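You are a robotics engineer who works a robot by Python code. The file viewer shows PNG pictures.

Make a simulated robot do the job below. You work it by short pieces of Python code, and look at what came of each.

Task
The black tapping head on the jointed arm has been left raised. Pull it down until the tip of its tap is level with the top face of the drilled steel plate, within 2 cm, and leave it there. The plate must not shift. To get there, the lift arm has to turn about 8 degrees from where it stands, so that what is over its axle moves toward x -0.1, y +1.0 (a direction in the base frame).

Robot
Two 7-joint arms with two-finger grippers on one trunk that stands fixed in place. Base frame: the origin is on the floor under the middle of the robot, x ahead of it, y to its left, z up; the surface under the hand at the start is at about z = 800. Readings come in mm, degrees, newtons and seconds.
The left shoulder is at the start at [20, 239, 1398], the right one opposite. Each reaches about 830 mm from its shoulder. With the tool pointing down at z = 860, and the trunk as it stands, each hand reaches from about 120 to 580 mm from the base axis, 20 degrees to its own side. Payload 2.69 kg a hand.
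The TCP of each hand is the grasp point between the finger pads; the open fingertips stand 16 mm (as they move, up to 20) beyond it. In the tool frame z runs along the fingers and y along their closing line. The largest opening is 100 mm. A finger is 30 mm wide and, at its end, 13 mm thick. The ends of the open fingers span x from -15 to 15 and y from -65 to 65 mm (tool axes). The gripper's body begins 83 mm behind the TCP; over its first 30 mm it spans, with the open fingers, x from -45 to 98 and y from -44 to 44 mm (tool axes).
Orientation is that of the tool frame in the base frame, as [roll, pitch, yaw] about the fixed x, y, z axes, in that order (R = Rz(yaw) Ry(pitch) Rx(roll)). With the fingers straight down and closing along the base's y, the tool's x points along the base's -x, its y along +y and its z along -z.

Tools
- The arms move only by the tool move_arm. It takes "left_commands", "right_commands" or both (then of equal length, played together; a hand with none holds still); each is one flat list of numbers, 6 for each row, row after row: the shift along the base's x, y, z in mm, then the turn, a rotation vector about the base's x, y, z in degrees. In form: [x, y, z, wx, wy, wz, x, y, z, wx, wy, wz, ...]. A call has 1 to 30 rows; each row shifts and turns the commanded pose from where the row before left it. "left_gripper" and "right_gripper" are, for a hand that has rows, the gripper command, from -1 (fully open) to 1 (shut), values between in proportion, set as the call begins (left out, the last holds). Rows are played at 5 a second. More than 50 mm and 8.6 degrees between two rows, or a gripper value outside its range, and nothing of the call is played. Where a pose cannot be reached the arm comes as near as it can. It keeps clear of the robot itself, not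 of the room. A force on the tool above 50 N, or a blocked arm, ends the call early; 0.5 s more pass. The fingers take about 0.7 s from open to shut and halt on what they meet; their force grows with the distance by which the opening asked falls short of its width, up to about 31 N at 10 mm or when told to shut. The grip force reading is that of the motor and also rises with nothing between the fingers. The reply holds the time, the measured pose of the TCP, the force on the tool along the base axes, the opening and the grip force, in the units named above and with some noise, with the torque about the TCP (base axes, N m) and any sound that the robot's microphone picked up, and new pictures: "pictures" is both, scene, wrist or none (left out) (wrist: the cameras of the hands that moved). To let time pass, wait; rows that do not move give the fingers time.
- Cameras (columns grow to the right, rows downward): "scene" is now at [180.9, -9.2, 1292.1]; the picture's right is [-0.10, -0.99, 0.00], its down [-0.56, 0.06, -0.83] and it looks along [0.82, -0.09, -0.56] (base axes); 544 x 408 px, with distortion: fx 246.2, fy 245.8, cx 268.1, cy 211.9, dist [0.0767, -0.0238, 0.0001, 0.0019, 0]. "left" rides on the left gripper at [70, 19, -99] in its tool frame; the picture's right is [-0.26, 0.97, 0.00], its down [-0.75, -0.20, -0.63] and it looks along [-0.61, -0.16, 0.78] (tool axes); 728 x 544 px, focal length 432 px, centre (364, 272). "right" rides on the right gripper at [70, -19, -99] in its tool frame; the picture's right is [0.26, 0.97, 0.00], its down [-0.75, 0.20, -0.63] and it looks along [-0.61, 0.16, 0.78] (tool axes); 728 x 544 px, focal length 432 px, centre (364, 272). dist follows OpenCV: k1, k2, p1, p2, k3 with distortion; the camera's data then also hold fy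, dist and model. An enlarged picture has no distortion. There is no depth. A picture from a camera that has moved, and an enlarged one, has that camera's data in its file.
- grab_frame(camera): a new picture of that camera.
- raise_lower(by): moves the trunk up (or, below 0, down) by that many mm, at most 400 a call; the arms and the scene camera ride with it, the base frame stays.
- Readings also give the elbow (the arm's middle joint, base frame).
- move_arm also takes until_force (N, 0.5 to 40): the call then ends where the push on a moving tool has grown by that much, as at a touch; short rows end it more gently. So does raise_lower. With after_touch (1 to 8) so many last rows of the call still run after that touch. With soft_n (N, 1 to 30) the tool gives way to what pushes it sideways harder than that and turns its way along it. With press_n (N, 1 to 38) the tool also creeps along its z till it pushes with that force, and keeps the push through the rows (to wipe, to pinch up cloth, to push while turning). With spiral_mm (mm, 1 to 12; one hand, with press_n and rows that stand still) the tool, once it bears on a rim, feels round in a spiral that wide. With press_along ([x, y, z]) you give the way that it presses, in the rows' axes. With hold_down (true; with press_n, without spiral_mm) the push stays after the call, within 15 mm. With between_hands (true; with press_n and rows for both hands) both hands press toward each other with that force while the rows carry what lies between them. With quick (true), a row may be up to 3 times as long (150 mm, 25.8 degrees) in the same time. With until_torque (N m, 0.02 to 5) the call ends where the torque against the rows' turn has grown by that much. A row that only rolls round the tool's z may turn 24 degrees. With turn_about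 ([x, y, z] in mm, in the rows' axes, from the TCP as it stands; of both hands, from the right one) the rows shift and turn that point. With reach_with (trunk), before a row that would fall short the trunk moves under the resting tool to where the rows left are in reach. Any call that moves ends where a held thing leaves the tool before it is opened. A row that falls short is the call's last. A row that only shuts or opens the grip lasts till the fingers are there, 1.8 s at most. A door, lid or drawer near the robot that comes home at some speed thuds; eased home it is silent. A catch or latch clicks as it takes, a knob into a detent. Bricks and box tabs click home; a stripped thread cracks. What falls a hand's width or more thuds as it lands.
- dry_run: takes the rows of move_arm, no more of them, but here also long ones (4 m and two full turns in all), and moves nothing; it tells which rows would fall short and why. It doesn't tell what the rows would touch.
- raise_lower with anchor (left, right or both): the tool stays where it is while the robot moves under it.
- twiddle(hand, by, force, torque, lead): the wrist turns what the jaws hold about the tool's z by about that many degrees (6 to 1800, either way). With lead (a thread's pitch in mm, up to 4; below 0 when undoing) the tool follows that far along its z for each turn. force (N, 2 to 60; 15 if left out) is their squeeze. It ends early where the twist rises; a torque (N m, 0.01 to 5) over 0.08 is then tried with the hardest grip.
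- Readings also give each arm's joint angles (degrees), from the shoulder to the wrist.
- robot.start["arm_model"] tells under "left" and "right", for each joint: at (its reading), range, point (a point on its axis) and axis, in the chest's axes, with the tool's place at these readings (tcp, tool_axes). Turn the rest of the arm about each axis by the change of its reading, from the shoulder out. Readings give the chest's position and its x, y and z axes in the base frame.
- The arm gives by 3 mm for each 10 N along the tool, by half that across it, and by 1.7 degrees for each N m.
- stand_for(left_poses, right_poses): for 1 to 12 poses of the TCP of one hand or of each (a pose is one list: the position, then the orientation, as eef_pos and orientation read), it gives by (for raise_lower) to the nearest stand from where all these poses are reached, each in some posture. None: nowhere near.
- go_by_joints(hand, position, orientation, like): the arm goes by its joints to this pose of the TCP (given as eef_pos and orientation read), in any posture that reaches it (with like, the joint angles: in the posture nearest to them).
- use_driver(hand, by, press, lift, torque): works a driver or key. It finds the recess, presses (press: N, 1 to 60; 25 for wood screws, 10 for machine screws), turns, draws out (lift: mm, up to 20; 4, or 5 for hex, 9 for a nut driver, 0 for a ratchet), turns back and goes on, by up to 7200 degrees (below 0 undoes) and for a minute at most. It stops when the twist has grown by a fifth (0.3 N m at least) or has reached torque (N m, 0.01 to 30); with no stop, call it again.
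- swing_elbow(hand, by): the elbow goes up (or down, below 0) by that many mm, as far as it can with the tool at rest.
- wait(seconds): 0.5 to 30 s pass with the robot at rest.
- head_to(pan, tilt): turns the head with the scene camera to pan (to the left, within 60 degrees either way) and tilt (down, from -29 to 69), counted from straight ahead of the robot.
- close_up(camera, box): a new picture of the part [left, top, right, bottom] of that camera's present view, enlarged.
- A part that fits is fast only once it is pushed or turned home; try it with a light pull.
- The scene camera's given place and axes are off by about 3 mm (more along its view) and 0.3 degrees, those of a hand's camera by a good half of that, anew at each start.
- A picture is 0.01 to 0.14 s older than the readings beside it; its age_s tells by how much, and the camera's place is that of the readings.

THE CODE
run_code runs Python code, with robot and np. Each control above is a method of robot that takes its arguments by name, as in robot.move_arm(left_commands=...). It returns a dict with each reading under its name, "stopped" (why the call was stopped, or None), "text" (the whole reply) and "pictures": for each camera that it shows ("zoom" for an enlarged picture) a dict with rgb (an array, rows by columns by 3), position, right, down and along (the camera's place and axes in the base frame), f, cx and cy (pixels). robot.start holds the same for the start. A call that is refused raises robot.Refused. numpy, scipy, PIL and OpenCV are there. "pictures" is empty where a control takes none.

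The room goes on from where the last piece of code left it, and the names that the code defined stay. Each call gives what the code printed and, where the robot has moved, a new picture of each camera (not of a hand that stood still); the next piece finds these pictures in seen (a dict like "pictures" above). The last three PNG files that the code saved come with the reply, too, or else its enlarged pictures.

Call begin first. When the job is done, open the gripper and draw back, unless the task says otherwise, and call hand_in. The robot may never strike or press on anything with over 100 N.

Request:
begin()

```text
The code runs in /workdir/runs/start0.
t: 0.0
left_eef_pos: [431.8, 0.8, 1392.7]
left_orientation: [179.8, -0.1, -179.9]
left_ft_force: [-0.3, -0.7, 0.2]
left_torque: [-0.02, 0.02, -0.01]
left_grip_width: 99.9
left_gripper_force: 0.0
left_joint angles: [153.8, -5.8, 38.7, 85.0, -13.4, -70.6, 41.8]
left_elbow: [182.6, 187.8, 1674.4]
right_eef_pos: [383.2, -456.3, 1468.5]
right_orientation: [179.8, 0.1, 180.0]
right_ft_force: [-0.7, 0.1, 0.5]
right_torque: [-0.01, -0.01, -0.01]
right_grip_width: 99.9
right_gripper_force: 0.1
right_joint angles: [160.1, -3.7, -47.9, 87.6, 18.1, -81.2, -48.2]
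right_elbow: [148.8, -240.2, 1693.1]
trunk travel left (down, up): [-625.0, 65.0]
chest position: [23.4, 0.5, 1398.2]
chest axes: [[0.9999, -0.0004, -0.0173], [0.0004, 1.0, 0.0001], [0.0173, -0.0001, 0.9999]]
head pan, tilt: [-5.9, 33.0]
at 0 s; pictures: scene, right, left
```

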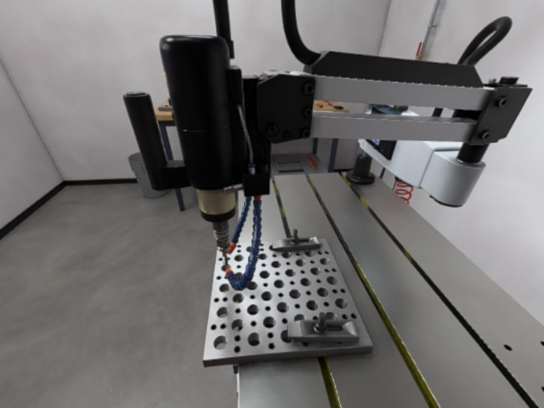

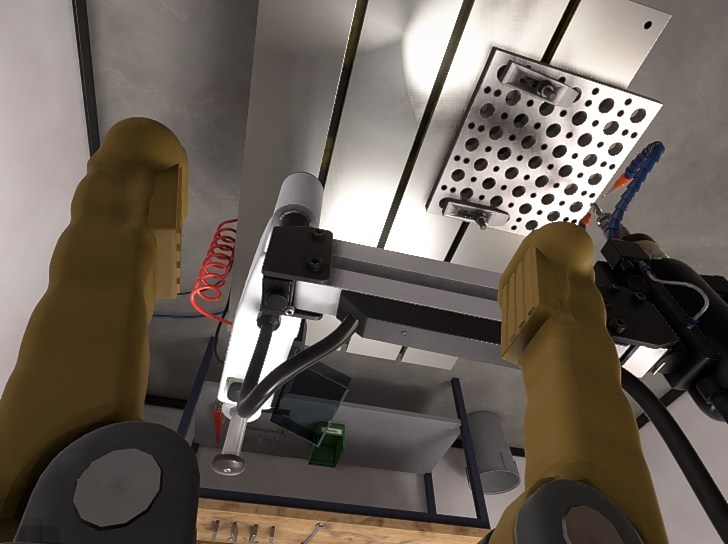

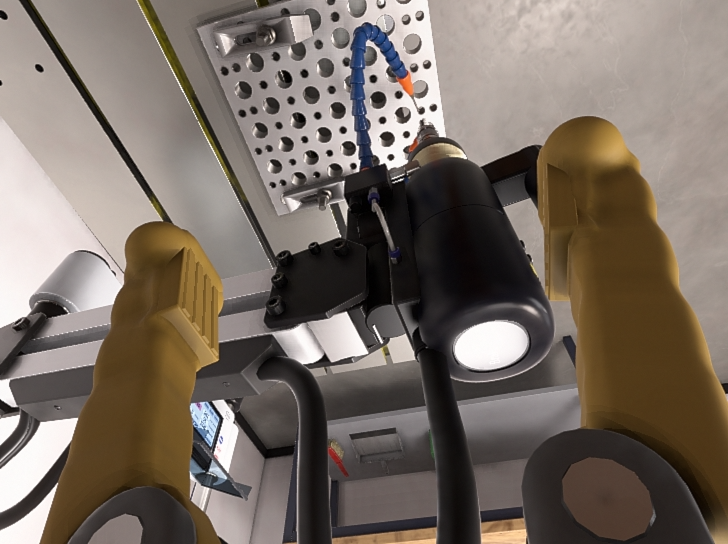

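```python
from PIL import Image
import cv2
print(robot.start.keys())
for k,v in robot.start['pictures'].items():
    print(k,{a:b for a,b in v.items() if a!='rgb'})
print(robot.start['arm_model'])
z1=robot.close_up(camera='scene',box=[100,20,340,200])
z2=robot.close_up(camera='scene',box=[170,190,390,380])
z3=robot.close_up(camera='scene',box=[180,205,280,305])
for z in (z1,z2,z3):
    print({a:(b if a!='rgb' else b.shape) for a,b in z['pictures']['zoom'].items()})
```

```text
dict_keys(['stopped', 'text', 't', 'left_eef_pos', 'left_orientation', 'left_ft_force', 'left_torque', 'left_grip_width', 'left_gripper_force', 'left_joint angles', 'left_elbow', 'right_eef_pos', 'right_orientation', 'right_ft_force', 'right_torque', 'right_grip_width', 'right_gripper_force', 'right_joint angles', 'right_elbow', 'trunk travel left (down, up)', 'chest position', 'chest axes', 'head pan, tilt', 'pictures', 'arm_model'])
scene {'position': array([ 180.9,   -9.2, 1292.1]), 'right': array([-0.1026, -0.9947,  0.0017]), 'down': array([-0.5559,  0.0559, -0.8294]), 'along': array([ 0.8249, -0.086 , -0.5587]), 'f': 246.2, 'cx': 268.1, 'cy': 211.9, 'fy': 245.8, 'dist': array([ 0.0767, -0.0238,  0.0001,  0.0019,  0.    ]), 'model': 'radial', 'age_s': 0.084}
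right {'position': array([ 313.7, -476.3, 1567.9]), 'right': array([-0.2569,  0.9664,  0.0029]), 'down': array([0.75  , 0.1975, 0.6313]), 'along': array([ 0.6095,  0.1643, -0.7756]), 'f': 432.2, 'cx': 364.0, 'cy': 272.0, 'age_s': 0.101}
left {'position': array([ 361. ,   20.5, 1493.7]), 'right': array([0.2602, 0.9655, 0.0044]), 'down': array([ 0.7502, -0.205 ,  0.6287]), 'along': array([ 0.6079, -0.1603, -0.7777]), 'f': 432.2, 'cx': 364.0, 'cy': 272.0, 'age_s': 0.089}
{'left': {'at': [153.76, -5.76, 38.67, 84.99, -13.38, -70.6, 41.81], 'range': [[-66.0, 170.0], [-23.0, 147.0], [-147.0, 147.0], [2.0, 144.0], [-164.0, 164.0], [-115.0, 115.0], [-172.0, 172.0]], 'point': [[-4.1, 169.9, 0.4], [-4.1, 238.9, 0.4], [36.9, 229.2, 87.4], [152.8, 188.1, 279.0], [231.5, 127.0, 277.0], [376.0, -0.1, 214.3], [377.9, 0.0, 159.3]], 'axis': [[0.0, -1.0, 0.0001], [-0.9044, 0.0, 0.4266], [-0.4245, 0.1004, -0.8999], [0.5985, 0.7768, -0.1957], [-0.7139, 0.628, 0.3098], [-0.6664, -0.7452, -0.025], [-0.0341, -0.003, 0.9994]], 'slides': [False, False, False, False, False, False, False], 'tcp': [383.0, 0.5, 9.4], 'tool_axes': [[-0.9994, 0.0002, -0.0341], [0.0001, 1.0, 0.003], [0.0341, 0.003, -0.9994]]}, 'right': {'at': [160.1, -3.73, -47.89, 87.59, 18.14, -81.24, -48.24], 'range': [[-66.0, 170.0], [-23.0, 147.0], [-147.0, 147.0], [2.0, 144.0], [-164.0, 164.0], [-115.0, 115.0], [-172.0, 172.0]], 'point': [[-4.1, -169.7, 0.4], [-4.1, -238.7, 0.4], [27.1, -232.4, 91.7], [119.4, -239.6, 299.7], [191.2, -307.0, 315.2], [325.4, -456.1, 288.6], [327.3, -455.9, 233.6]], 'axis': [[0.0, -1.0, 0.0001], [0.946, 0.0, -0.3241], [0.3235, 0.0652, 0.944], [0.6877, 0.6691, -0.2818], [0.663, -0.7369, -0.1317], [-0.7456, -0.6658, -0.028], [0.0348, 0.0031, -0.9994]], 'slides': [False, False, False, False, False, False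, False], 'tcp': [332.6, -455.4, 83.7], 'tool_axes': [[-0.9994, 0.0003, -0.0348], [0.0002, 1.0, 0.0032], [0.0348, 0.0031, -0.9994]]}}
{'position': array([ 180.9,   -9.2, 1292.1]), 'right': array([-0.1026, -0.9947,  0.0017]), 'down': array([-0.5559,  0.0559, -0.8294]), 'along': array([ 0.8249, -0.086 , -0.5587]), 'f': 569.4, 'cx': 379.0, 'cy': 432.5, 'age_s': 0.084, 'rgb': (410, 544, 3)}
{'position': array([ 180.9,   -9.2, 1292.1]), 'right': array([-0.1026, -0.9947,  0.0017]), 'down': array([-0.5559,  0.0559, -0.8294]), 'along': array([ 0.8249, -0.086 , -0.5587]), 'f': 543.8, 'cx': 247.2, 'cy': 48.4, 'age_s': 0.084, 'rgb': (410, 544, 3)}
{'position': array([ 180.9,   -9.2, 1292.1]), 'right': array([-0.1026, -0.9947,  0.0017]), 'down': array([-0.5559,  0.0559, -0.8294]), 'along': array([ 0.8249, -0.086 , -0.5587]), 'f': 1016.8, 'cx': 428.1, 'cy': 28.4, 'age_s': 0.084, 'rgb': (410, 544, 3)}
at 0 s; pictures: 002_zoom.png, 003_zoom.png, 004_zoom.png
```

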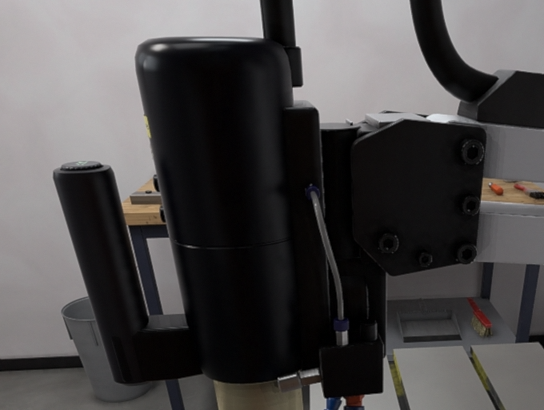

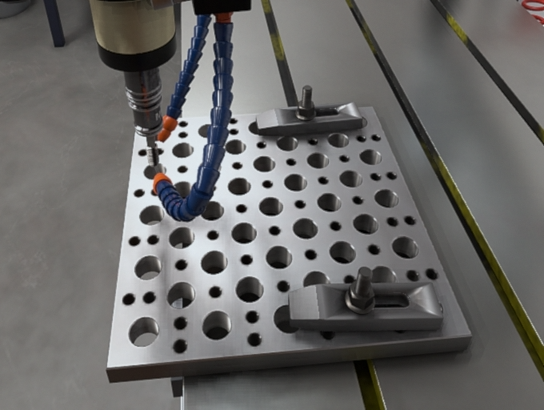

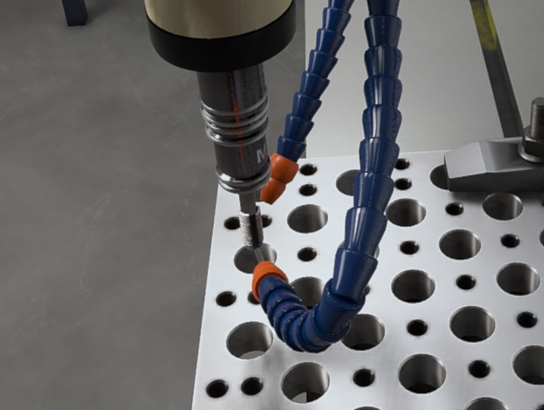

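```python
S0=robot.start['pictures']
def ray(c,u,v):
    if 'dist' in c and c.get('dist') is not None:
        K=np.array([[c['f'],0,c['cx']],[0,c.get('fy',c['f']),c['cy']],[0,0,1]])
        p=cv2.undistortPoints(np.array([[[u,v]]],float),K,np.array(c['dist'],float))[0,0]
    else:
        p=[(u-c['cx'])/c['f'],(v-c['cy'])/c['f']]
    d=np.array(c['right'])*p[0]+np.array(c['down'])*p[1]+np.array(c['along'])
    return np.array(c['position'],float),d/np.linalg.norm(d)
def tri(*obs):
    A=np.zeros((3,3));b=np.zeros(3);rs=[ray(*o) for o in obs]
    for o,d in rs:
        M=np.eye(3)-np.outer(d,d);A+=M;b+=M@o
    p=np.linalg.solve(A,b)
    return p.round(1),[round(float(np.linalg.norm(np.cross(p-o,d))),1) for o,d in rs]
def onz(c,u,v,z):
    o,d=ray(c,u,v);return (o+d*(z-o[2])/d[2]).round(1)
def proj(c,p):
    q=np.array(p,float)-c['position'];x,y,z=q@c['right'],q@c['down'],q@c['along']
    x/=z;y/=z
    if c.get('dist') is not None:
        k1,k2,p1,p2,k3=c['dist'];r2=x*x+y*y;s=1+k1*r2+k2*r2*r2
        x,y=x*s+2*p1*x*y+p2*(r2+2*x*x),y*s+p1*(r2+2*y*y)+2*p2*x*y
    return np.array([c['cx']+c['f']*x,c['cy']+c.get('fy',c['f'])*y]).round(1)
Z1,Z2,Z3=[z['pictures']['zoom'] for z in (z1,z2,z3)]
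L1=robot.close_up(camera='left',box=[340,0,540,180])['pictures']['zoom']
R1=robot.close_up(camera='right',box=[540,120,728,280])['pictures']['zoom']
R2=robot.close_up(camera='right',box=[410,30,690,250])['pictures']['zoom']
print(L1['rgb'].shape,R1['rgb'].shape,R2['rgb'].shape)
```

```text
(544, 728, 3) (544, 728, 3) (544, 728, 3)
at 0 s; pictures: 005_zoom.png, 006_zoom.png, 007_zoom.png
```

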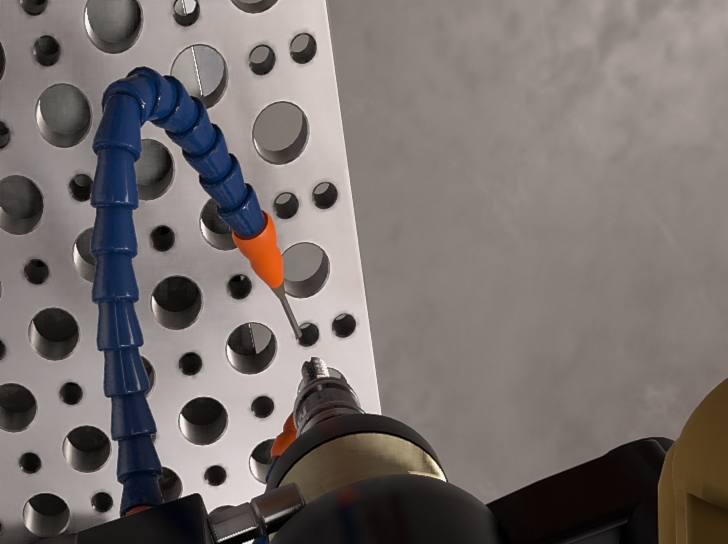

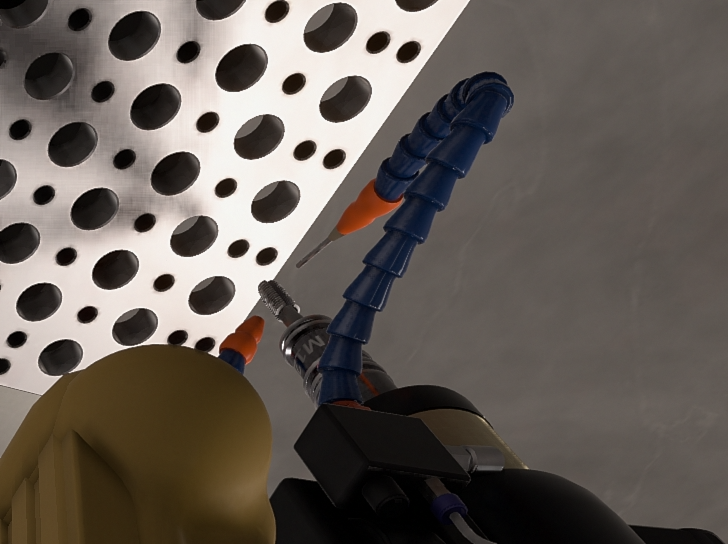

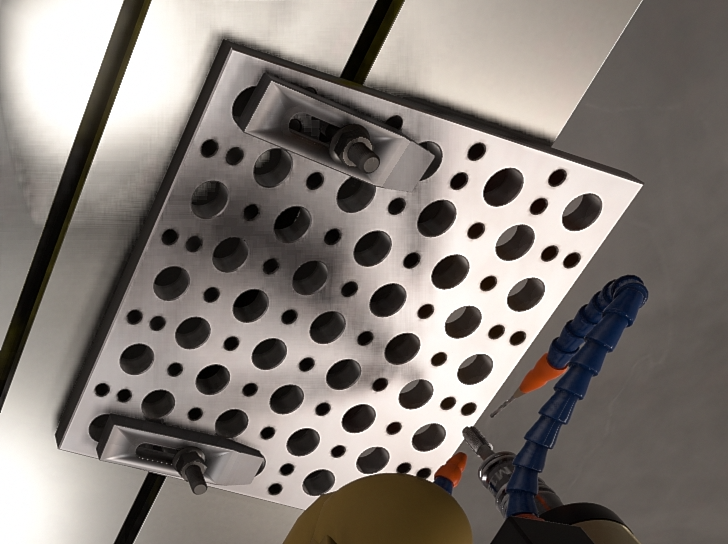

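```python
print('tip',tri((L1,314,360),(R1,264,285),(Z3,254,245)))
print('needle',tri((L1,299,336),(R1,298,266)))
print('NL',tri((Z2,107,368),(R2,643,184)))
print('NR',tri((Z2,471,335),(R2,232,49)))
print('FR',tri((Z2,372,106),(R2,60,448)))
print('FR',tri((Z2,372,106),(R2,60,448),(S0['left'],283,214)))
print('NR',tri((Z2,471,335),(R2,232,49),(S0['left'],197,29)))
print('stud near',tri((Z2,365,270),(R2,370,163)))
print('stud far',tri((Z2,307,88),(R2,200,489)))
print('motor top',tri((S0['left'],491,345),(Z1,212,42)))
print('bolt',tri((S0['left'],341,246),(Z1,388,243)),tri((S0['left'],282,258),(Z1,466,253)),tri((S0['left'],275,305),(Z1,473,152)))
print('bolt base',tri((S0['scene'],502,101),(S0['right'],316,264)),tri((S0['scene'],485,136),(S0['right'],318,236)))
```

```text
tip (array([603.3,  47.3, 858.9]), [2.6, 2.2, 2.8])
needle (array([581.6,  43.6, 875.3]), [0.5, 0.5])
NL (array([418.7,  82.8, 815.8]), [1.0, 1.0])
NR (array([ 413.3, -231.1,  818.6]), [0.7, 0.7])
FR (array([ 719.4, -234.7,  820.8]), [2.4, 2.4])
FR (array([ 722.6, -232. ,  815.5]), [5.0, 3.2, 5.5])
NR (array([ 412.9, -230.4,  817.8]), [1.4, 0.7, 1.6])
stud near (array([ 443.6, -138.1,  880. ]), [2.1, 2.1])
stud far (array([ 693.9, -137.3,  879.6]), [1.8, 1.8])
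motor top (array([ 600.9,   47.2, 1295.4]), [0.5, 0.5])
bolt (array([ 570.1,  -55.5, 1183. ]), [0.1, 0.1]) (array([ 575. , -112.9, 1173.6]), [1.4, 1.4]) (array([ 575.4, -110.7, 1237.5]), [0.2, 0.2])
bolt base (array([ 605.6, -450.5, 1202.1]), [1.9, 1.9]) (array([ 608.2, -453.1, 1143.6]), [0.4, 0.4])
at 0 s; pictures: none, as the robot has not moved
```

```python
def onx(c,u,v,x):
    o,d=ray(c,u,v);return (o+d*(x-o[0])/d[0]).round(1)
for x in (570,600,630):
    print(x,onx(Z1,82,167,x),onx(Z1,135,380,x))
rows=[0,40,0,0,0,0]*5
print(robot.dry_run(left_commands=rows)['text'])
r=robot.move_arm(left_commands=rows)
print(r['text'])
```

```text
570 [ 570.   129.9 1233. ] [ 570.   132.5 1087.9]
600 [ 600.   140.7 1228.4] [ 600.   143.4 1072.1]
630 [ 630.   151.4 1223.9] [ 630.   154.4 1056.4]
every row is in reach
t: 2.4
left_eef_pos: [430.2, 202.3, 1392.9]
left_orientation: [179.8, -0.2, 180.0]
left_ft_force: [0.2, 0.4, -0.9]
left_torque: [0.03, 0.03, 0.02]
left_grip_width: 99.9
left_gripper_force: 0.0
left_joint angles: [162.1, 17.3, 23.3, 101.9, -24.7, -68.5, 27.6]
left_elbow: [141.8, 320.9, 1687.5]
right_eef_pos: [383.3, -455.0, 1467.1]
right_orientation: [179.8, 0.1, 180.0]
right_ft_force: [0.9, -0.3, -0.2]
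right_torque: [0.0, -0.01, 0.02]
right_grip_width: 99.9
right_gripper_force: 0.0
right_joint angles: [160.1, -3.8, -47.8, 87.9, 18.2, -81.1, -48.2]
right_elbow: [147.2, -239.4, 1695.7]
left joints allow a turn about the tool's z of: [230.0, -170.0]
trunk travel left (down, up): [-625.0, 65.0]
chest position: [23.2, 0.7, 1397.9]
chest axes: [[0.9999, -0.0004, -0.0171], [0.0004, 1.0, -0.0001], [0.0171, 0.0001, 0.9999]]
head pan, tilt: [-5.9, 33.0]
at 2 s; pictures: scene, left
```

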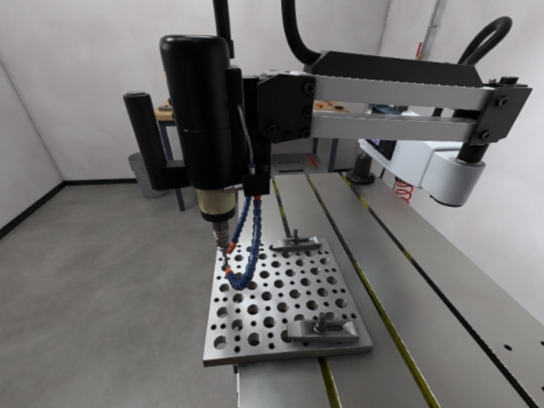

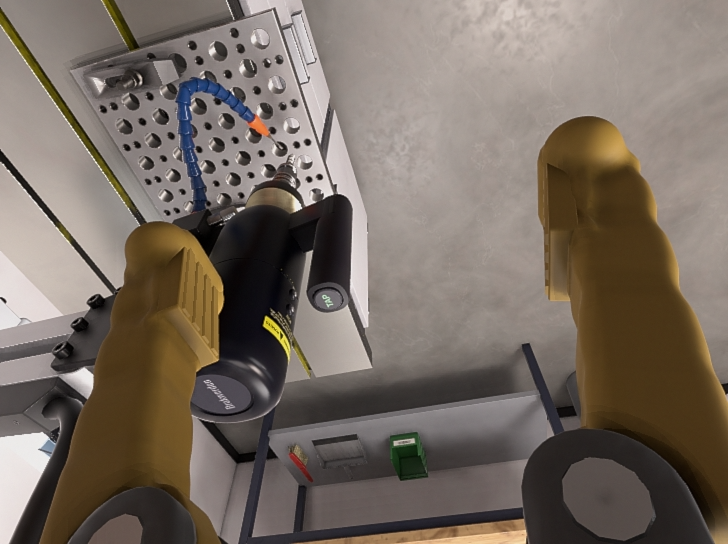

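```python
LB=seen['left']
L2=robot.close_up(camera='left',box=[230,170,410,340])['pictures']['zoom']
L3=robot.close_up(camera='left',box=[230,105,350,195])['pictures']['zoom']
Z4=robot.close_up(camera='scene',box=[110,80,230,200])['pictures']['zoom']
print(tri((LB,328,299),(Z1,82,165)))
```

```text
(array([ 581.7,  133.3, 1232.7]), [0.6, 0.6])
at 2 s; pictures: 011_zoom.png, 012_zoom.png, 013_zoom.png
```

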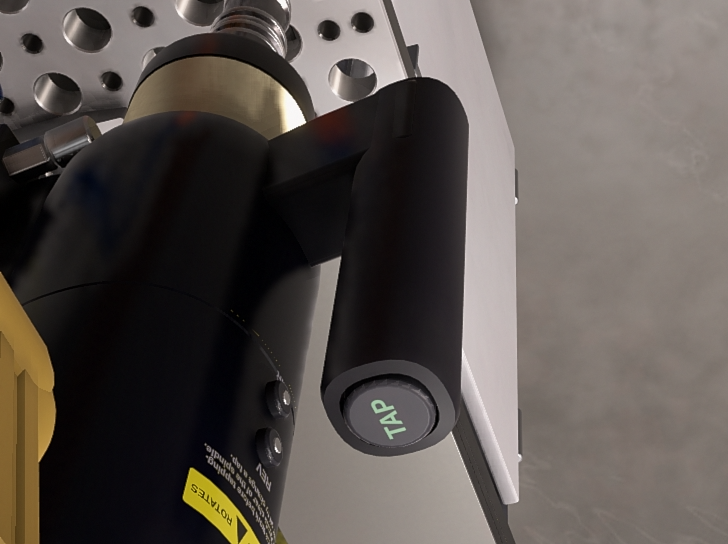

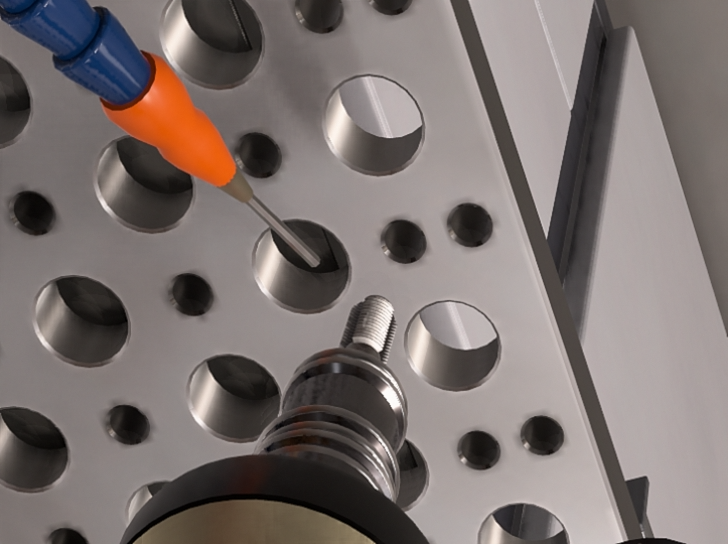

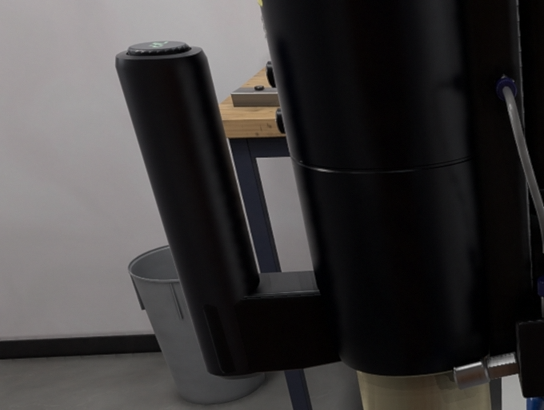

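```python
print('btn',tri((L2,391,413),(Z4,159,46)))
for uv in [(322,395),(335,372),(360,361),(400,360),(440,372),(461,400),(452,430),(425,450),(385,456),(350,447),(328,422)]:
    print(uv,onz(L2,*uv,1228))
print('top edges',onx(Z4,116,60,582),onx(Z4,206,54,582))
print('bracket top',onx(Z4,250,294,572),onx(Z4,322,292,580), 'bottom',onx(Z4,225,378,570))
print('mbtn',tri((L2,281,399),(Z4,280,121)),tri((L2,270,446),(Z4,270,74)))
print('tip',tri((L3,376,303),(R1,264,285)),tri((L3,376,303),(R1,264,285),(Z3,254,245),(L1,314,360)))
print('needle',tri((L3,316,264),(L1,299,336),(R1,298,266)))
print('NL',tri((LB,275,8),(R2,643,184),(Z2,107,368)))
from scipy.spatial.transform import Rotation as Rot
def Rof(o): return Rot.from_euler('xyz',o,degrees=True)
def mk(zd,xd):
    z=np.array(zd,float);z/=np.linalg.norm(z);x=np.array(xd,float);x-=z*(x@z);x/=np.linalg.norm(x)
    return Rot.from_matrix(np.c_[x,np.cross(z,x),z])
def eul(R): return R.as_euler('xyz',degrees=True).round(2).tolist()
for xd in ([0,0,1],[0,0,-1]):
    R=mk([0.21,-0.98,0],xd)
    print(xd,eul(R))
    print(robot.stand_for(left_poses=[[582,133,1165]+eul(R),[582,133,1115]+eul(R),[561,231,1165]+eul(R)])['text'])
```

```text
btn (array([ 581.7,  133.5, 1233.1]), [0.4, 0.4])
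(322, 395) [ 575.8  116.3 1228. ]
(335, 372) [ 569.3  122.2 1228. ]
(360, 361) [ 567.5  129.4 1228. ]
(400, 360) [ 569.8  139.2 1228. ]
(440, 372) [ 576.2  147.7 1228. ]
(461, 400) [ 586.7  150.2 1228. ]
(452, 430) [ 596.2  145.  1228. ]
(425, 450) [ 601.3  136.1 1228. ]
(385, 456) [ 600.6  125.1 1228. ]
(350, 447) [ 595.1  117.3 1228. ]
(328, 422) [ 585.   114.7 1228. ]
top edges [ 582.   152.4 1227.8] [ 582.   116.1 1229.5]
bracket top [ 572.   119.  1127.1] [ 580.    87.8 1123.3] bottom [ 570.   140.1 1084.2]
mbtn (array([ 596.1,   94.5, 1199.9]), [1.1, 1.1]) (array([ 595.2,   94.4, 1219.9]), [1.2, 1.2])
tip (array([601.3,  44.1, 859.2]), [1.0, 1.0]) (array([601.3,  46.1, 861.3]), [2.2, 2.8, 2.7, 3.0])
needle (array([579.6,  41.1, 879.9]), [1.7, 2.4, 0.9])
NL (array([417.4,  83.8, 814.9]), [3.2, 1.2, 2.4])
solution.py:74: UserWarning: Gimbal lock detected. Setting third angle to zero since it is not possible to uniquely determine all angles.
[0, 0, 1] [102.09, -90.0, 0.0]
by: -200.0
[0, 0, -1] [77.91, 90.0, 0.0]
by: -200.0
at 2 s; pictures: scene
```

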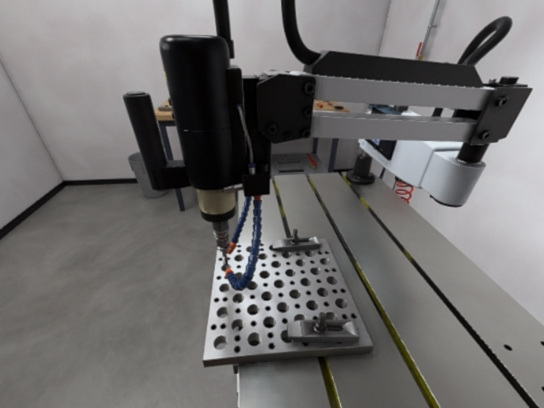

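```python
import warnings; warnings.filterwarnings('ignore')
r=robot.raise_lower(by=-200)
print(r['text'])
def path(p0,R0,p1,R1,n=None,step=35,ang=7):
    d=np.array(p1,float)-np.array(p0,float);w=(R1*R0.inv()).as_rotvec(degrees=True)
    if n is None: n=int(max(1,np.ceil(np.linalg.norm(d)/step),np.ceil(np.linalg.norm(w)/ang)))
    return (list(d/n)+list(w/n))*n
H=np.array([584.5,132.5,1165]);ad=np.array([0.19,-0.982,0])
for xd in ([0,0,1],[0,0,-1]):
    R=mk(ad,xd)
    rows=path(r['left_eef_pos'],Rof(r['left_orientation']),H-ad*120,R)
    rows2=rows+path(H-ad*120,R,H,R,n=3)+[0,0,-45,0,0,0]
    print(xd,len(rows2)//6,robot.dry_run(left_commands=[float(x) for x in rows2])['text'])
```

```text
t: 5.5
left_eef_pos: [430.1, 201.7, 1194.0]
left_orientation: [179.8, -0.2, 180.0]
left_ft_force: [0.3, 0.7, -0.3]
left_torque: [0.0, 0.03, 0.0]
left_grip_width: 99.9
left_gripper_force: 0.0
left_joint angles: [161.3, 17.4, 23.6, 101.4, -25.1, -68.4, 27.8]
left_elbow: [145.4, 325.6, 1486.4]
right_eef_pos: [382.7, -456.1, 1268.0]
right_orientation: [179.8, 0.1, 180.0]
right_ft_force: [0.2, 0.1, 0.0]
right_torque: [0.03, -0.02, 0.01]
right_grip_width: 99.9
right_gripper_force: 0.0
right_joint angles: [159.6, -3.5, -47.5, 87.5, 18.3, -80.8, -47.9]
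right_elbow: [151.0, -242.9, 1498.5]
trunk travel left (down, up): [-425.0, 265.0]
chest position: [19.0, -0.2, 1200.4]
chest axes: [[0.9999, -0.0001, -0.0173], [0.0001, 1.0, 0.0001], [0.0173, -0.0001, 0.9999]]
head pan, tilt: [-5.9, 33.0]
[0, 0, 1] 23 every row is in reach
[0, 0, -1] 21 every row is in reach
at 6 s; pictures: scene, right, left
```

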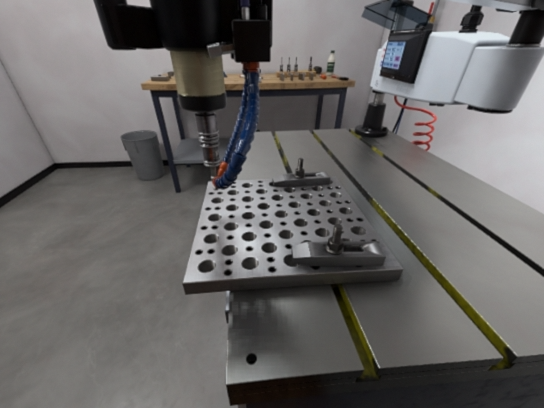

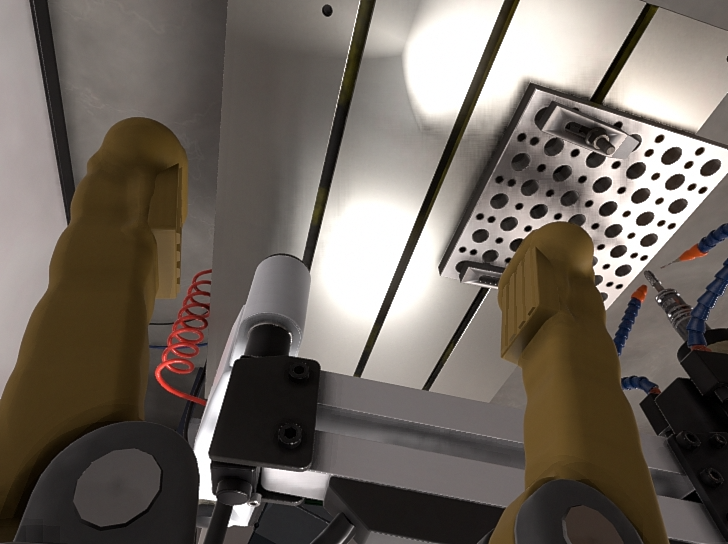

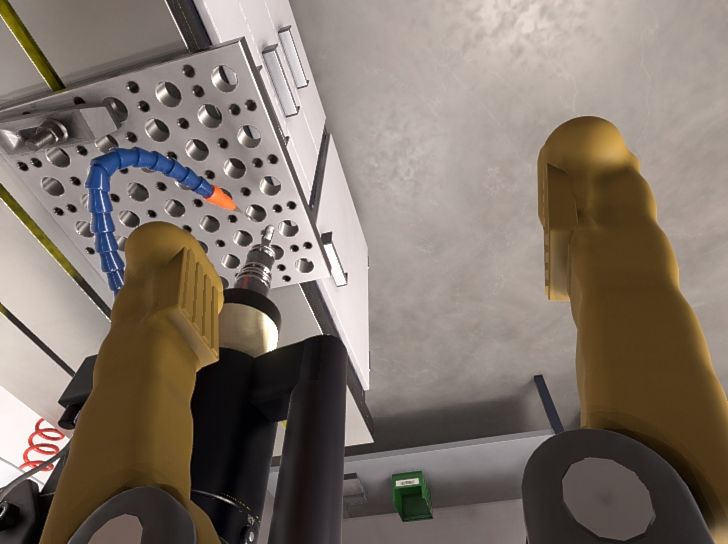

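```python
S1=dict(seen)
L4=robot.close_up(camera='left',box=[170,150,330,270])['pictures']['zoom']
R4=robot.close_up(camera='right',box=[600,215,728,311])['pictures']['zoom']
Z5=robot.close_up(camera='scene',box=[170,130,270,205])['pictures']['zoom']
RG=mk(ad,[0,0,1])
rows=path(r['left_eef_pos'],Rof(r['left_orientation']),H-ad*120,RG)
r=robot.move_arm(left_commands=[float(x) for x in rows],left_gripper=-1)
print(r['text'])
```

```text
t: 9.9
left_eef_pos: [561.4, 252.3, 1164.4]
left_orientation: [163.0, -89.8, -62.3]
left_ft_force: [0.2, -0.7, -1.1]
left_torque: [-0.01, -0.03, 0.02]
left_grip_width: 99.9
left_gripper_force: 0.0
left_joint angles: [121.3, 46.9, 27.8, 74.8, 42.5, -73.8, 60.2]
left_elbow: [230.5, 462.2, 1298.5]
right_eef_pos: [383.1, -455.5, 1267.2]
right_orientation: [179.8, 0.1, 180.0]
right_ft_force: [0.0, 1.1, -0.2]
right_torque: [0.03, 0.01, 0.01]
right_grip_width: 99.9
right_gripper_force: 0.0
right_joint angles: [159.6, -3.5, -47.5, 87.6, 18.3, -80.7, -48.0]
right_elbow: [151.0, -242.9, 1498.5]
left joints allow a turn about the tool's z of: [260.0, -120.0]
trunk travel left (down, up): [-425.0, 265.0]
chest position: [19.2, -0.2, 1200.3]
chest axes: [[0.9998, 0.0, -0.0174], [0.0, 1.0, 0.0001], [0.0174, -0.0001, 0.9998]]
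head pan, tilt: [-5.9, 33.0]
at 10 s; pictures: scene, left, 021_zoom.png, 022_zoom.png, 023_zoom.png
```

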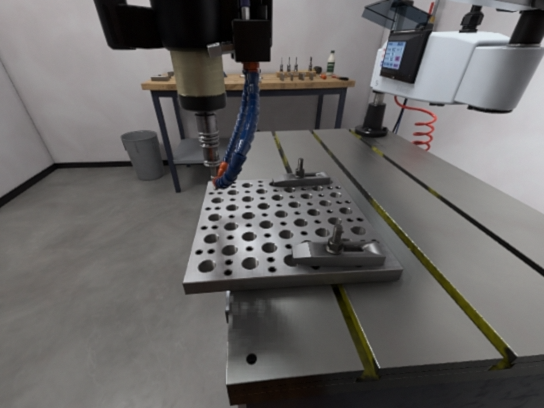

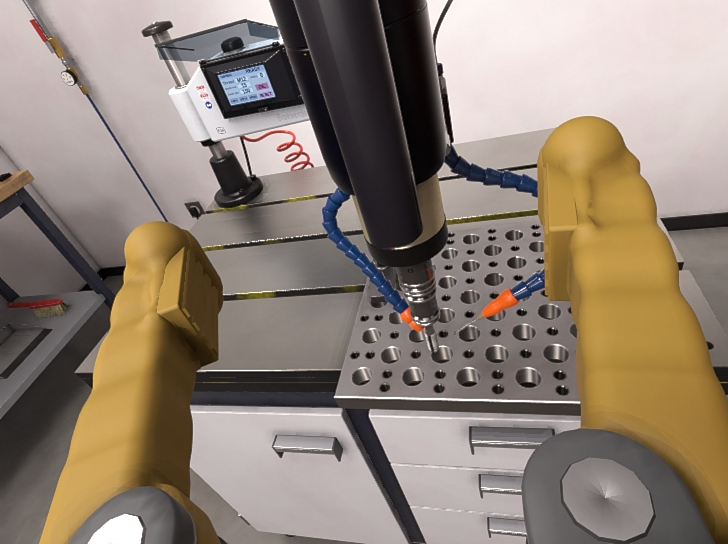

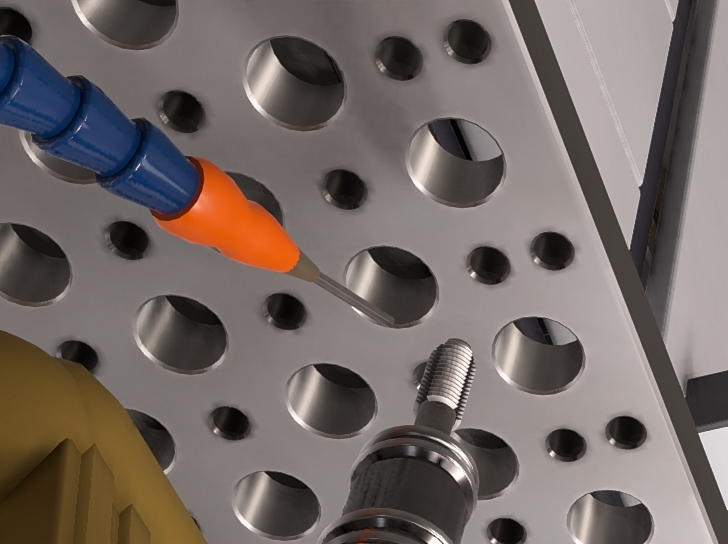

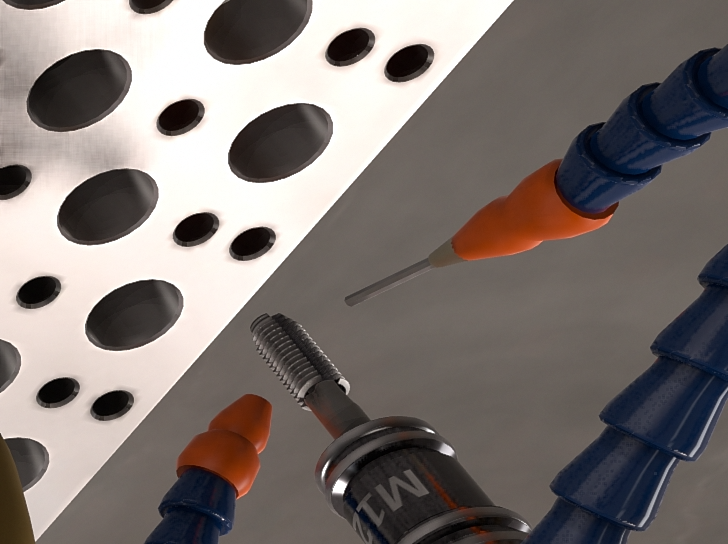

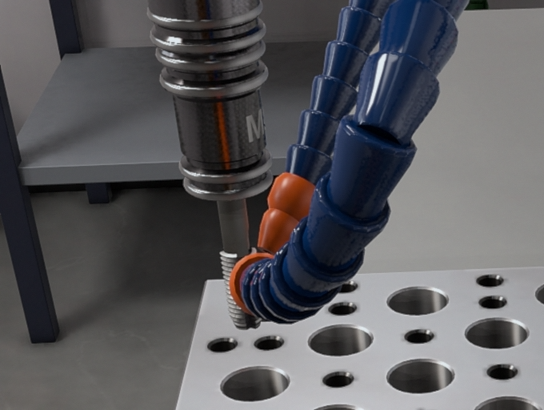

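```python
LC=seen['left']
L5=robot.close_up(camera='left',box=[380,290,540,410])['pictures']['zoom']
print('tip',tri((L4,457,346),(R4,264,324),(Z5,246,325)))
print('needle',tri((L4,392,321),(R4,349,301)))
print('hole',tri((L4,552,250),(R4,252,243)),tri((L4,488,264),(R4,196,229)),tri((L4,626,432),(R4,112,404)),tri((L4,565,445),(R4,58,392)))
for z in (1090,1130,1165,1200,1228): print(z,proj(LC,[584.5,132.5,z]),proj(LC,[584.5+17*.98,132.5+17*.19,z]),proj(LC,[584.5-17*.98,132.5-17*.19,z]))
im=LC['rgb'].copy()
for z in range(1090,1230,10):
    for s in (-17,0,17):
        p=proj(LC,[584.5+s*.98,132.5+s*.19,z]);cv2.circle(im,(int(p[0]),int(p[1])),2,(0,255,0),-1)
Image.fromarray(im).save('a.png');Image.fromarray(L5['rgb']).save('b.png')
```

```text
tip (array([601.2,  46. , 864.5]), [1.0, 1.9, 2.5])
needle (array([578.7,  40.7, 882.8]), [0.3, 0.3])
hole (array([601.5,  65.4, 821.4]), [0.5, 0.5]) (array([601. ,  46.8, 821.6]), [0.4, 0.4]) (array([664.1,  64.4, 821.5]), [0.9, 0.9]) (array([663.6,  45.6, 822. ]), [0.8, 0.8])
1090 [393.7 228.4] [366.8 234.4] [421.1 222.3]
1130 [378.2 169.9] [348.7 177.2] [408.3 162.5]
1165 [361.8 108. ] [329.7 116.7] [394.7  99.1]
1200 [341.8  32.5] [306.5  43.2] [378.   21.6]
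1228 [322.3 -40.8] [284. -28.] [361.8 -53.9]
at 10 s; pictures: a.png, b.png
```

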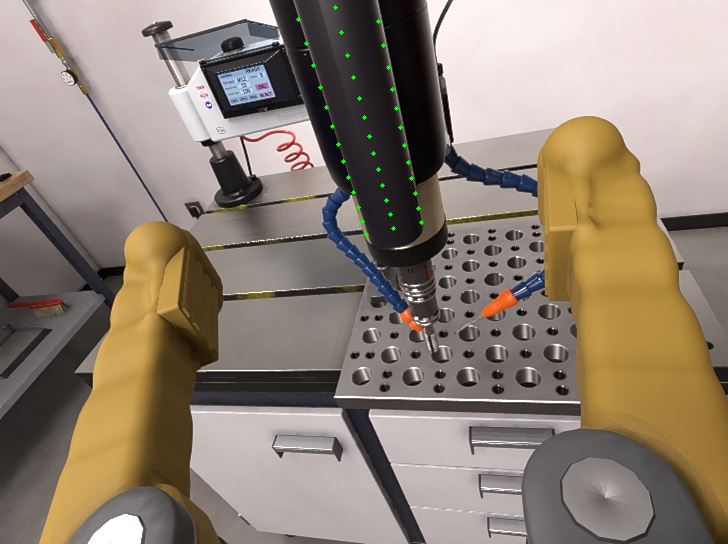

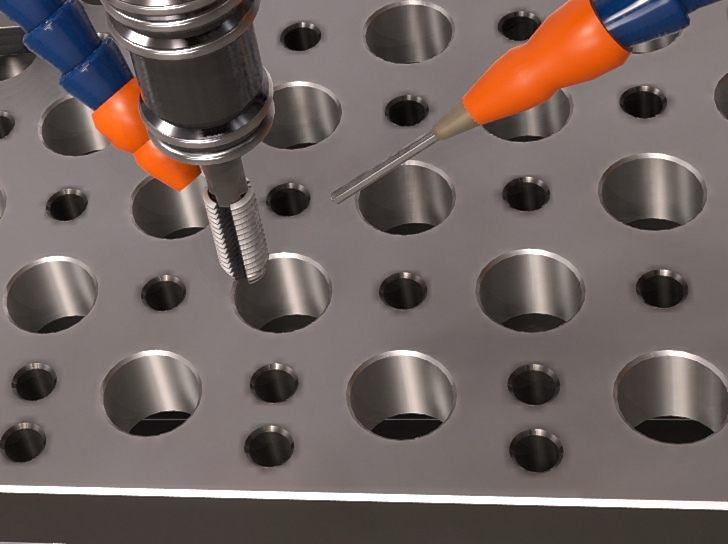

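```python
print('tip',tri((L4,457,346),(R4,264,324),(L5,247,277)),tri((R4,264,324),(L5,247,277)))
print('hole',tri((R4,252,243),(L5,269,445)),tri((R4,196,229),(L5,274,382)))
H=np.array([585,133.5,1163.])
p0=np.array([561.7,250.3,1165])
rows=path(p0,RG,H+(-ad*40),RG,n=3)
r=robot.move_arm(left_commands=[float(x) for x in rows])
rows=path(H-ad*40,RG,H,RG,n=4)
r=robot.move_arm(left_commands=[float(x) for x in rows],until_force=5)
print(r['text'])
```

```text
tip (array([601.1,  44.7, 863.2]), [0.4, 0.4, 0.3]) (array([601.1,  44.5, 863.3]), [0.3, 0.3])
hole (array([600.5,  64.1, 822.6]), [0.2, 0.2]) (array([600.2,  45.6, 822.7]), [0.2, 0.2])
t: 13.2
left_eef_pos: [583.3, 132.4, 1161.8]
left_orientation: [-175.6, -89.6, -83.5]
left_ft_force: [-0.3, 0.3, 0.1]
left_torque: [0.0, 0.01, 0.01]
left_grip_width: 99.9
left_gripper_force: 0.1
left_joint angles: [117.9, 36.9, 35.1, 79.8, 50.4, -60.5, 55.1]
left_elbow: [269.9, 416.9, 1304.4]
right_eef_pos: [382.9, -455.5, 1267.3]
right_orientation: [179.8, 0.1, 180.0]
right_ft_force: [-0.2, -0.3, -0.6]
right_torque: [0.03, 0.02, 0.0]
right_grip_width: 99.9
right_gripper_force: 0.2
right_joint angles: [159.6, -3.6, -47.5, 87.6, 18.3, -80.7, -48.0]
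right_elbow: [151.0, -242.9, 1498.5]
left joints allow a turn about the tool's z of: [280.0, -120.0]
trunk travel left (down, up): [-425.0, 265.0]
chest position: [19.1, -0.2, 1200.3]
chest axes: [[0.9999, 0.0, -0.0173], [0.0, 1.0, 0.0], [0.0173, 0.0, 0.9999]]
head pan, tilt: [-5.9, 33.0]
at 13 s; pictures: scene, left
```

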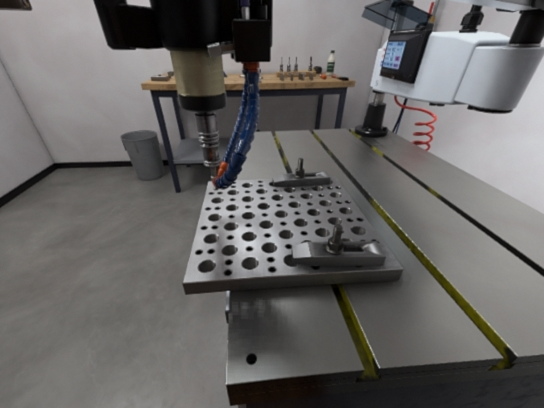

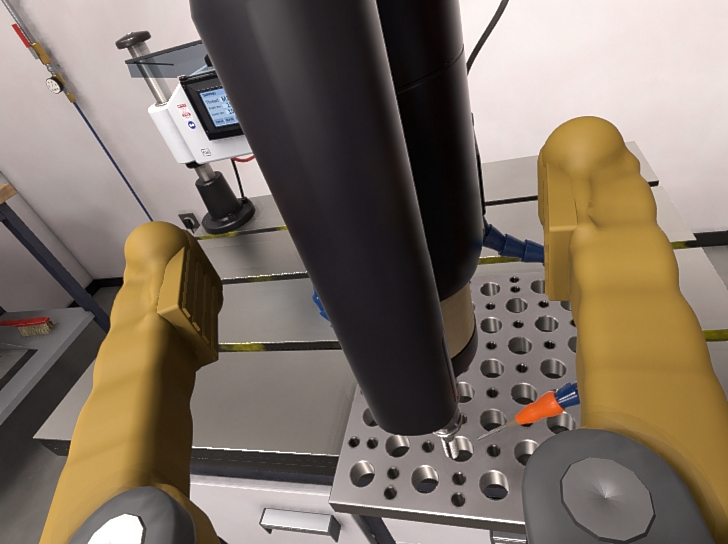

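```python
def brief(r): print({k:r[k] for k in ('t','stopped','left_eef_pos','left_ft_force','left_torque','left_grip_width','left_gripper_force')}, [l for l in r['text'].split('\n') if 'sound' in l.lower() or 'heard' in l.lower()])
r=robot.move_arm(left_commands=[0]*6*2,left_gripper=0.0);brief(r)
r=robot.move_arm(left_commands=[0]*6*4,left_gripper=1.0);print(r['text'])
```

```text
{'t': 14.2, 'stopped': None, 'left_eef_pos': [582.9, 134.5, 1161.9], 'left_ft_force': [0.1, 0.0, -0.5], 'left_torque': [-0.03, 0.02, 0.0], 'left_grip_width': 50.1, 'left_gripper_force': 0.0} []
t: 15.6
left_eef_pos: [583.2, 134.5, 1162.3]
left_orientation: [177.9, -89.7, -77.1]
left_ft_force: [-0.3, 1.1, 0.1]
left_mean force: [-0.75, 0.13, -0.11]
left_torque: [0.0, -0.02, 0.06]
left_grip_width: 30.9
left_gripper_force: 30.5
left_joint angles: [117.7, 36.9, 35.2, 79.7, 50.5, -60.6, 55.1]
left_elbow: [268.2, 421.0, 1303.0]
right_eef_pos: [382.8, -455.3, 1267.3]
right_orientation: [179.8, 0.1, 180.0]
right_ft_force: [0.3, -0.5, 0.9]
right_mean force: [0.05, 0.15, 0.27]
right_torque: [-0.01, 0.01, -0.03]
right_grip_width: 99.9
right_gripper_force: 0.1
right_joint angles: [159.6, -3.6, -47.5, 87.6, 18.3, -80.7, -48.0]
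right_elbow: [151.0, -242.9, 1498.5]
left joints allow a turn about the tool's z of: [280.0, -120.0]
trunk travel left (down, up): [-425.0, 265.0]
chest position: [19.0, 0.0, 1200.3]
chest axes: [[0.9999, 0.0, -0.0172], [0.0, 1.0, -0.0001], [0.0172, 0.0001, 0.9999]]
head pan, tilt: [-5.9, 33.0]
at 16 s; pictures: scene, left
```

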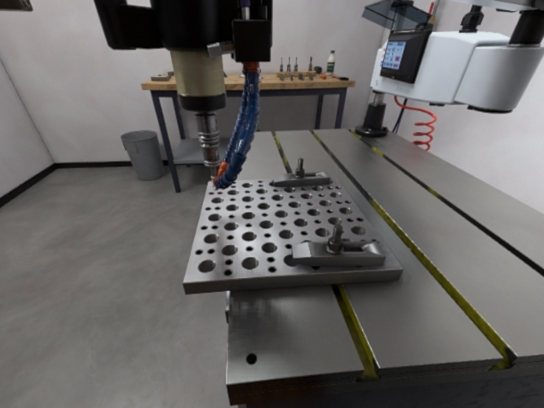

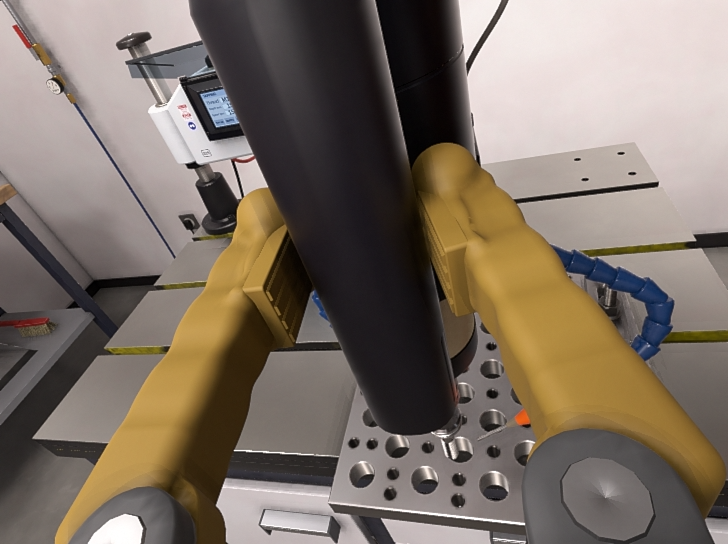

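```python
for i in range(2):
    r=robot.move_arm(left_commands=[0,0.1,-2.5,0,0,0]*4+[0]*12,until_force=30);brief(r)
    if r['stopped']: break
def look():
    global L,Rr,Z
    L=robot.close_up(camera='left',box=[390,400,530,505])['pictures']['zoom']
    Rr=robot.close_up(camera='right',box=[580,205,708,301])['pictures']['zoom']
    Z=robot.close_up(camera='scene',box=[170,150,270,225])['pictures']['zoom']
look()
```

```text
{'t': 17.0, 'stopped': None, 'left_eef_pos': [583.2, 134.9, 1156.3], 'left_ft_force': [0.7, 1.2, 6.0], 'left_torque': [-0.04, 0.01, 0.02], 'left_grip_width': 30.9, 'left_gripper_force': 30.7} []
{'t': 18.4, 'stopped': None, 'left_eef_pos': [582.5, 135.1, 1145.6], 'left_ft_force': [1.1, 1.3, 4.4], 'left_torque': [-0.04, 0.03, 0.07], 'left_grip_width': 30.9, 'left_gripper_force': 30.4} []
at 18 s; pictures: scene, left, 035_zoom.png, 036_zoom.png, 037_zoom.png
```

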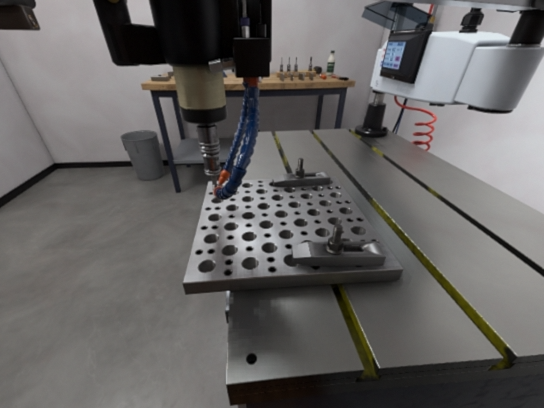

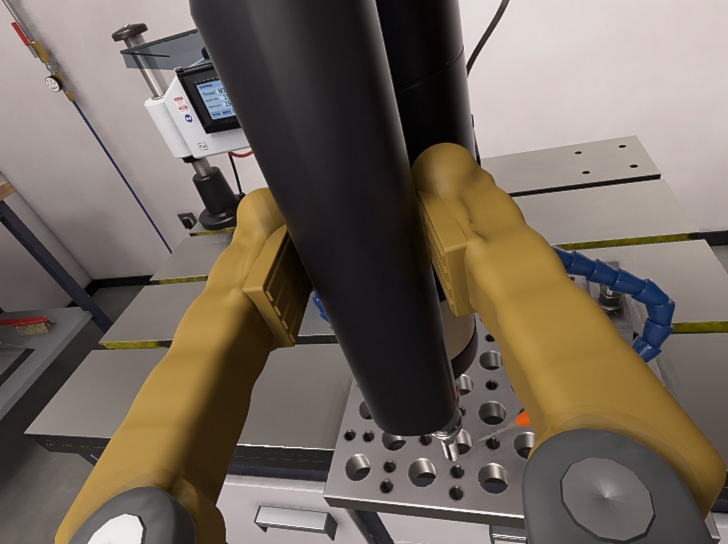

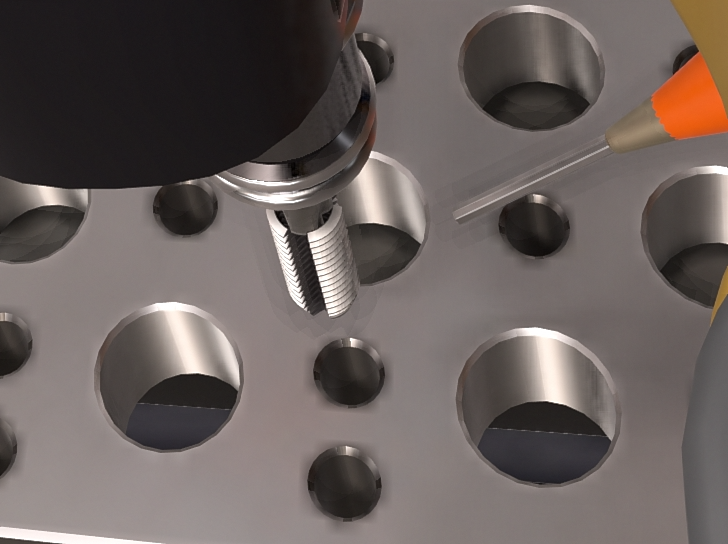

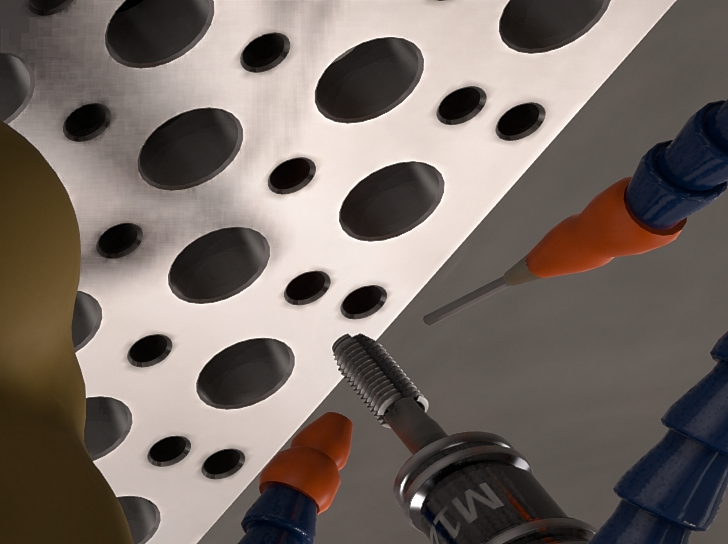

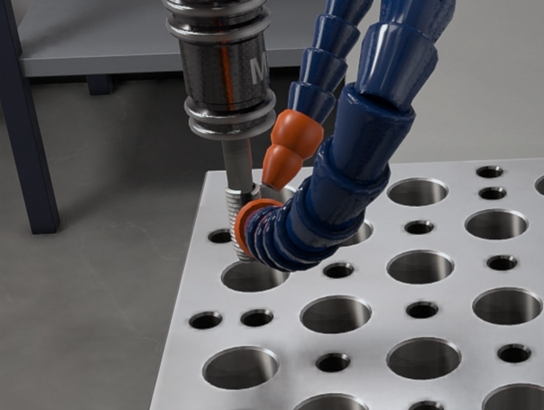

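```python
tip=tri((L,328,299),(Rr,346,343));hole=tri((L,349,372),(Rr,307,287))
print(tip,hole)
gap=tip[0][2]-hole[0][2];print(gap)
d=min(gap-6,20)
r=robot.move_arm(left_commands=[0,0.03,-d/8,0,0,0]*8+[0]*12,until_force=8);brief(r)
look()
```

```text
(array([601.2,  46.6, 845.1]), [0.7, 0.7]) (array([600.6,  47.5, 820.6]), [0.4, 0.4])
24.5
{'t': 20.6, 'stopped': None, 'left_eef_pos': [582.5, 136.8, 1128.1], 'left_ft_force': [0.0, 1.3, 3.9], 'left_torque': [-0.07, 0.06, 0.09], 'left_grip_width': 30.9, 'left_gripper_force': 30.5} []
at 21 s; pictures: scene, left, 040_zoom.png, 041_zoom.png, 042_zoom.png
```

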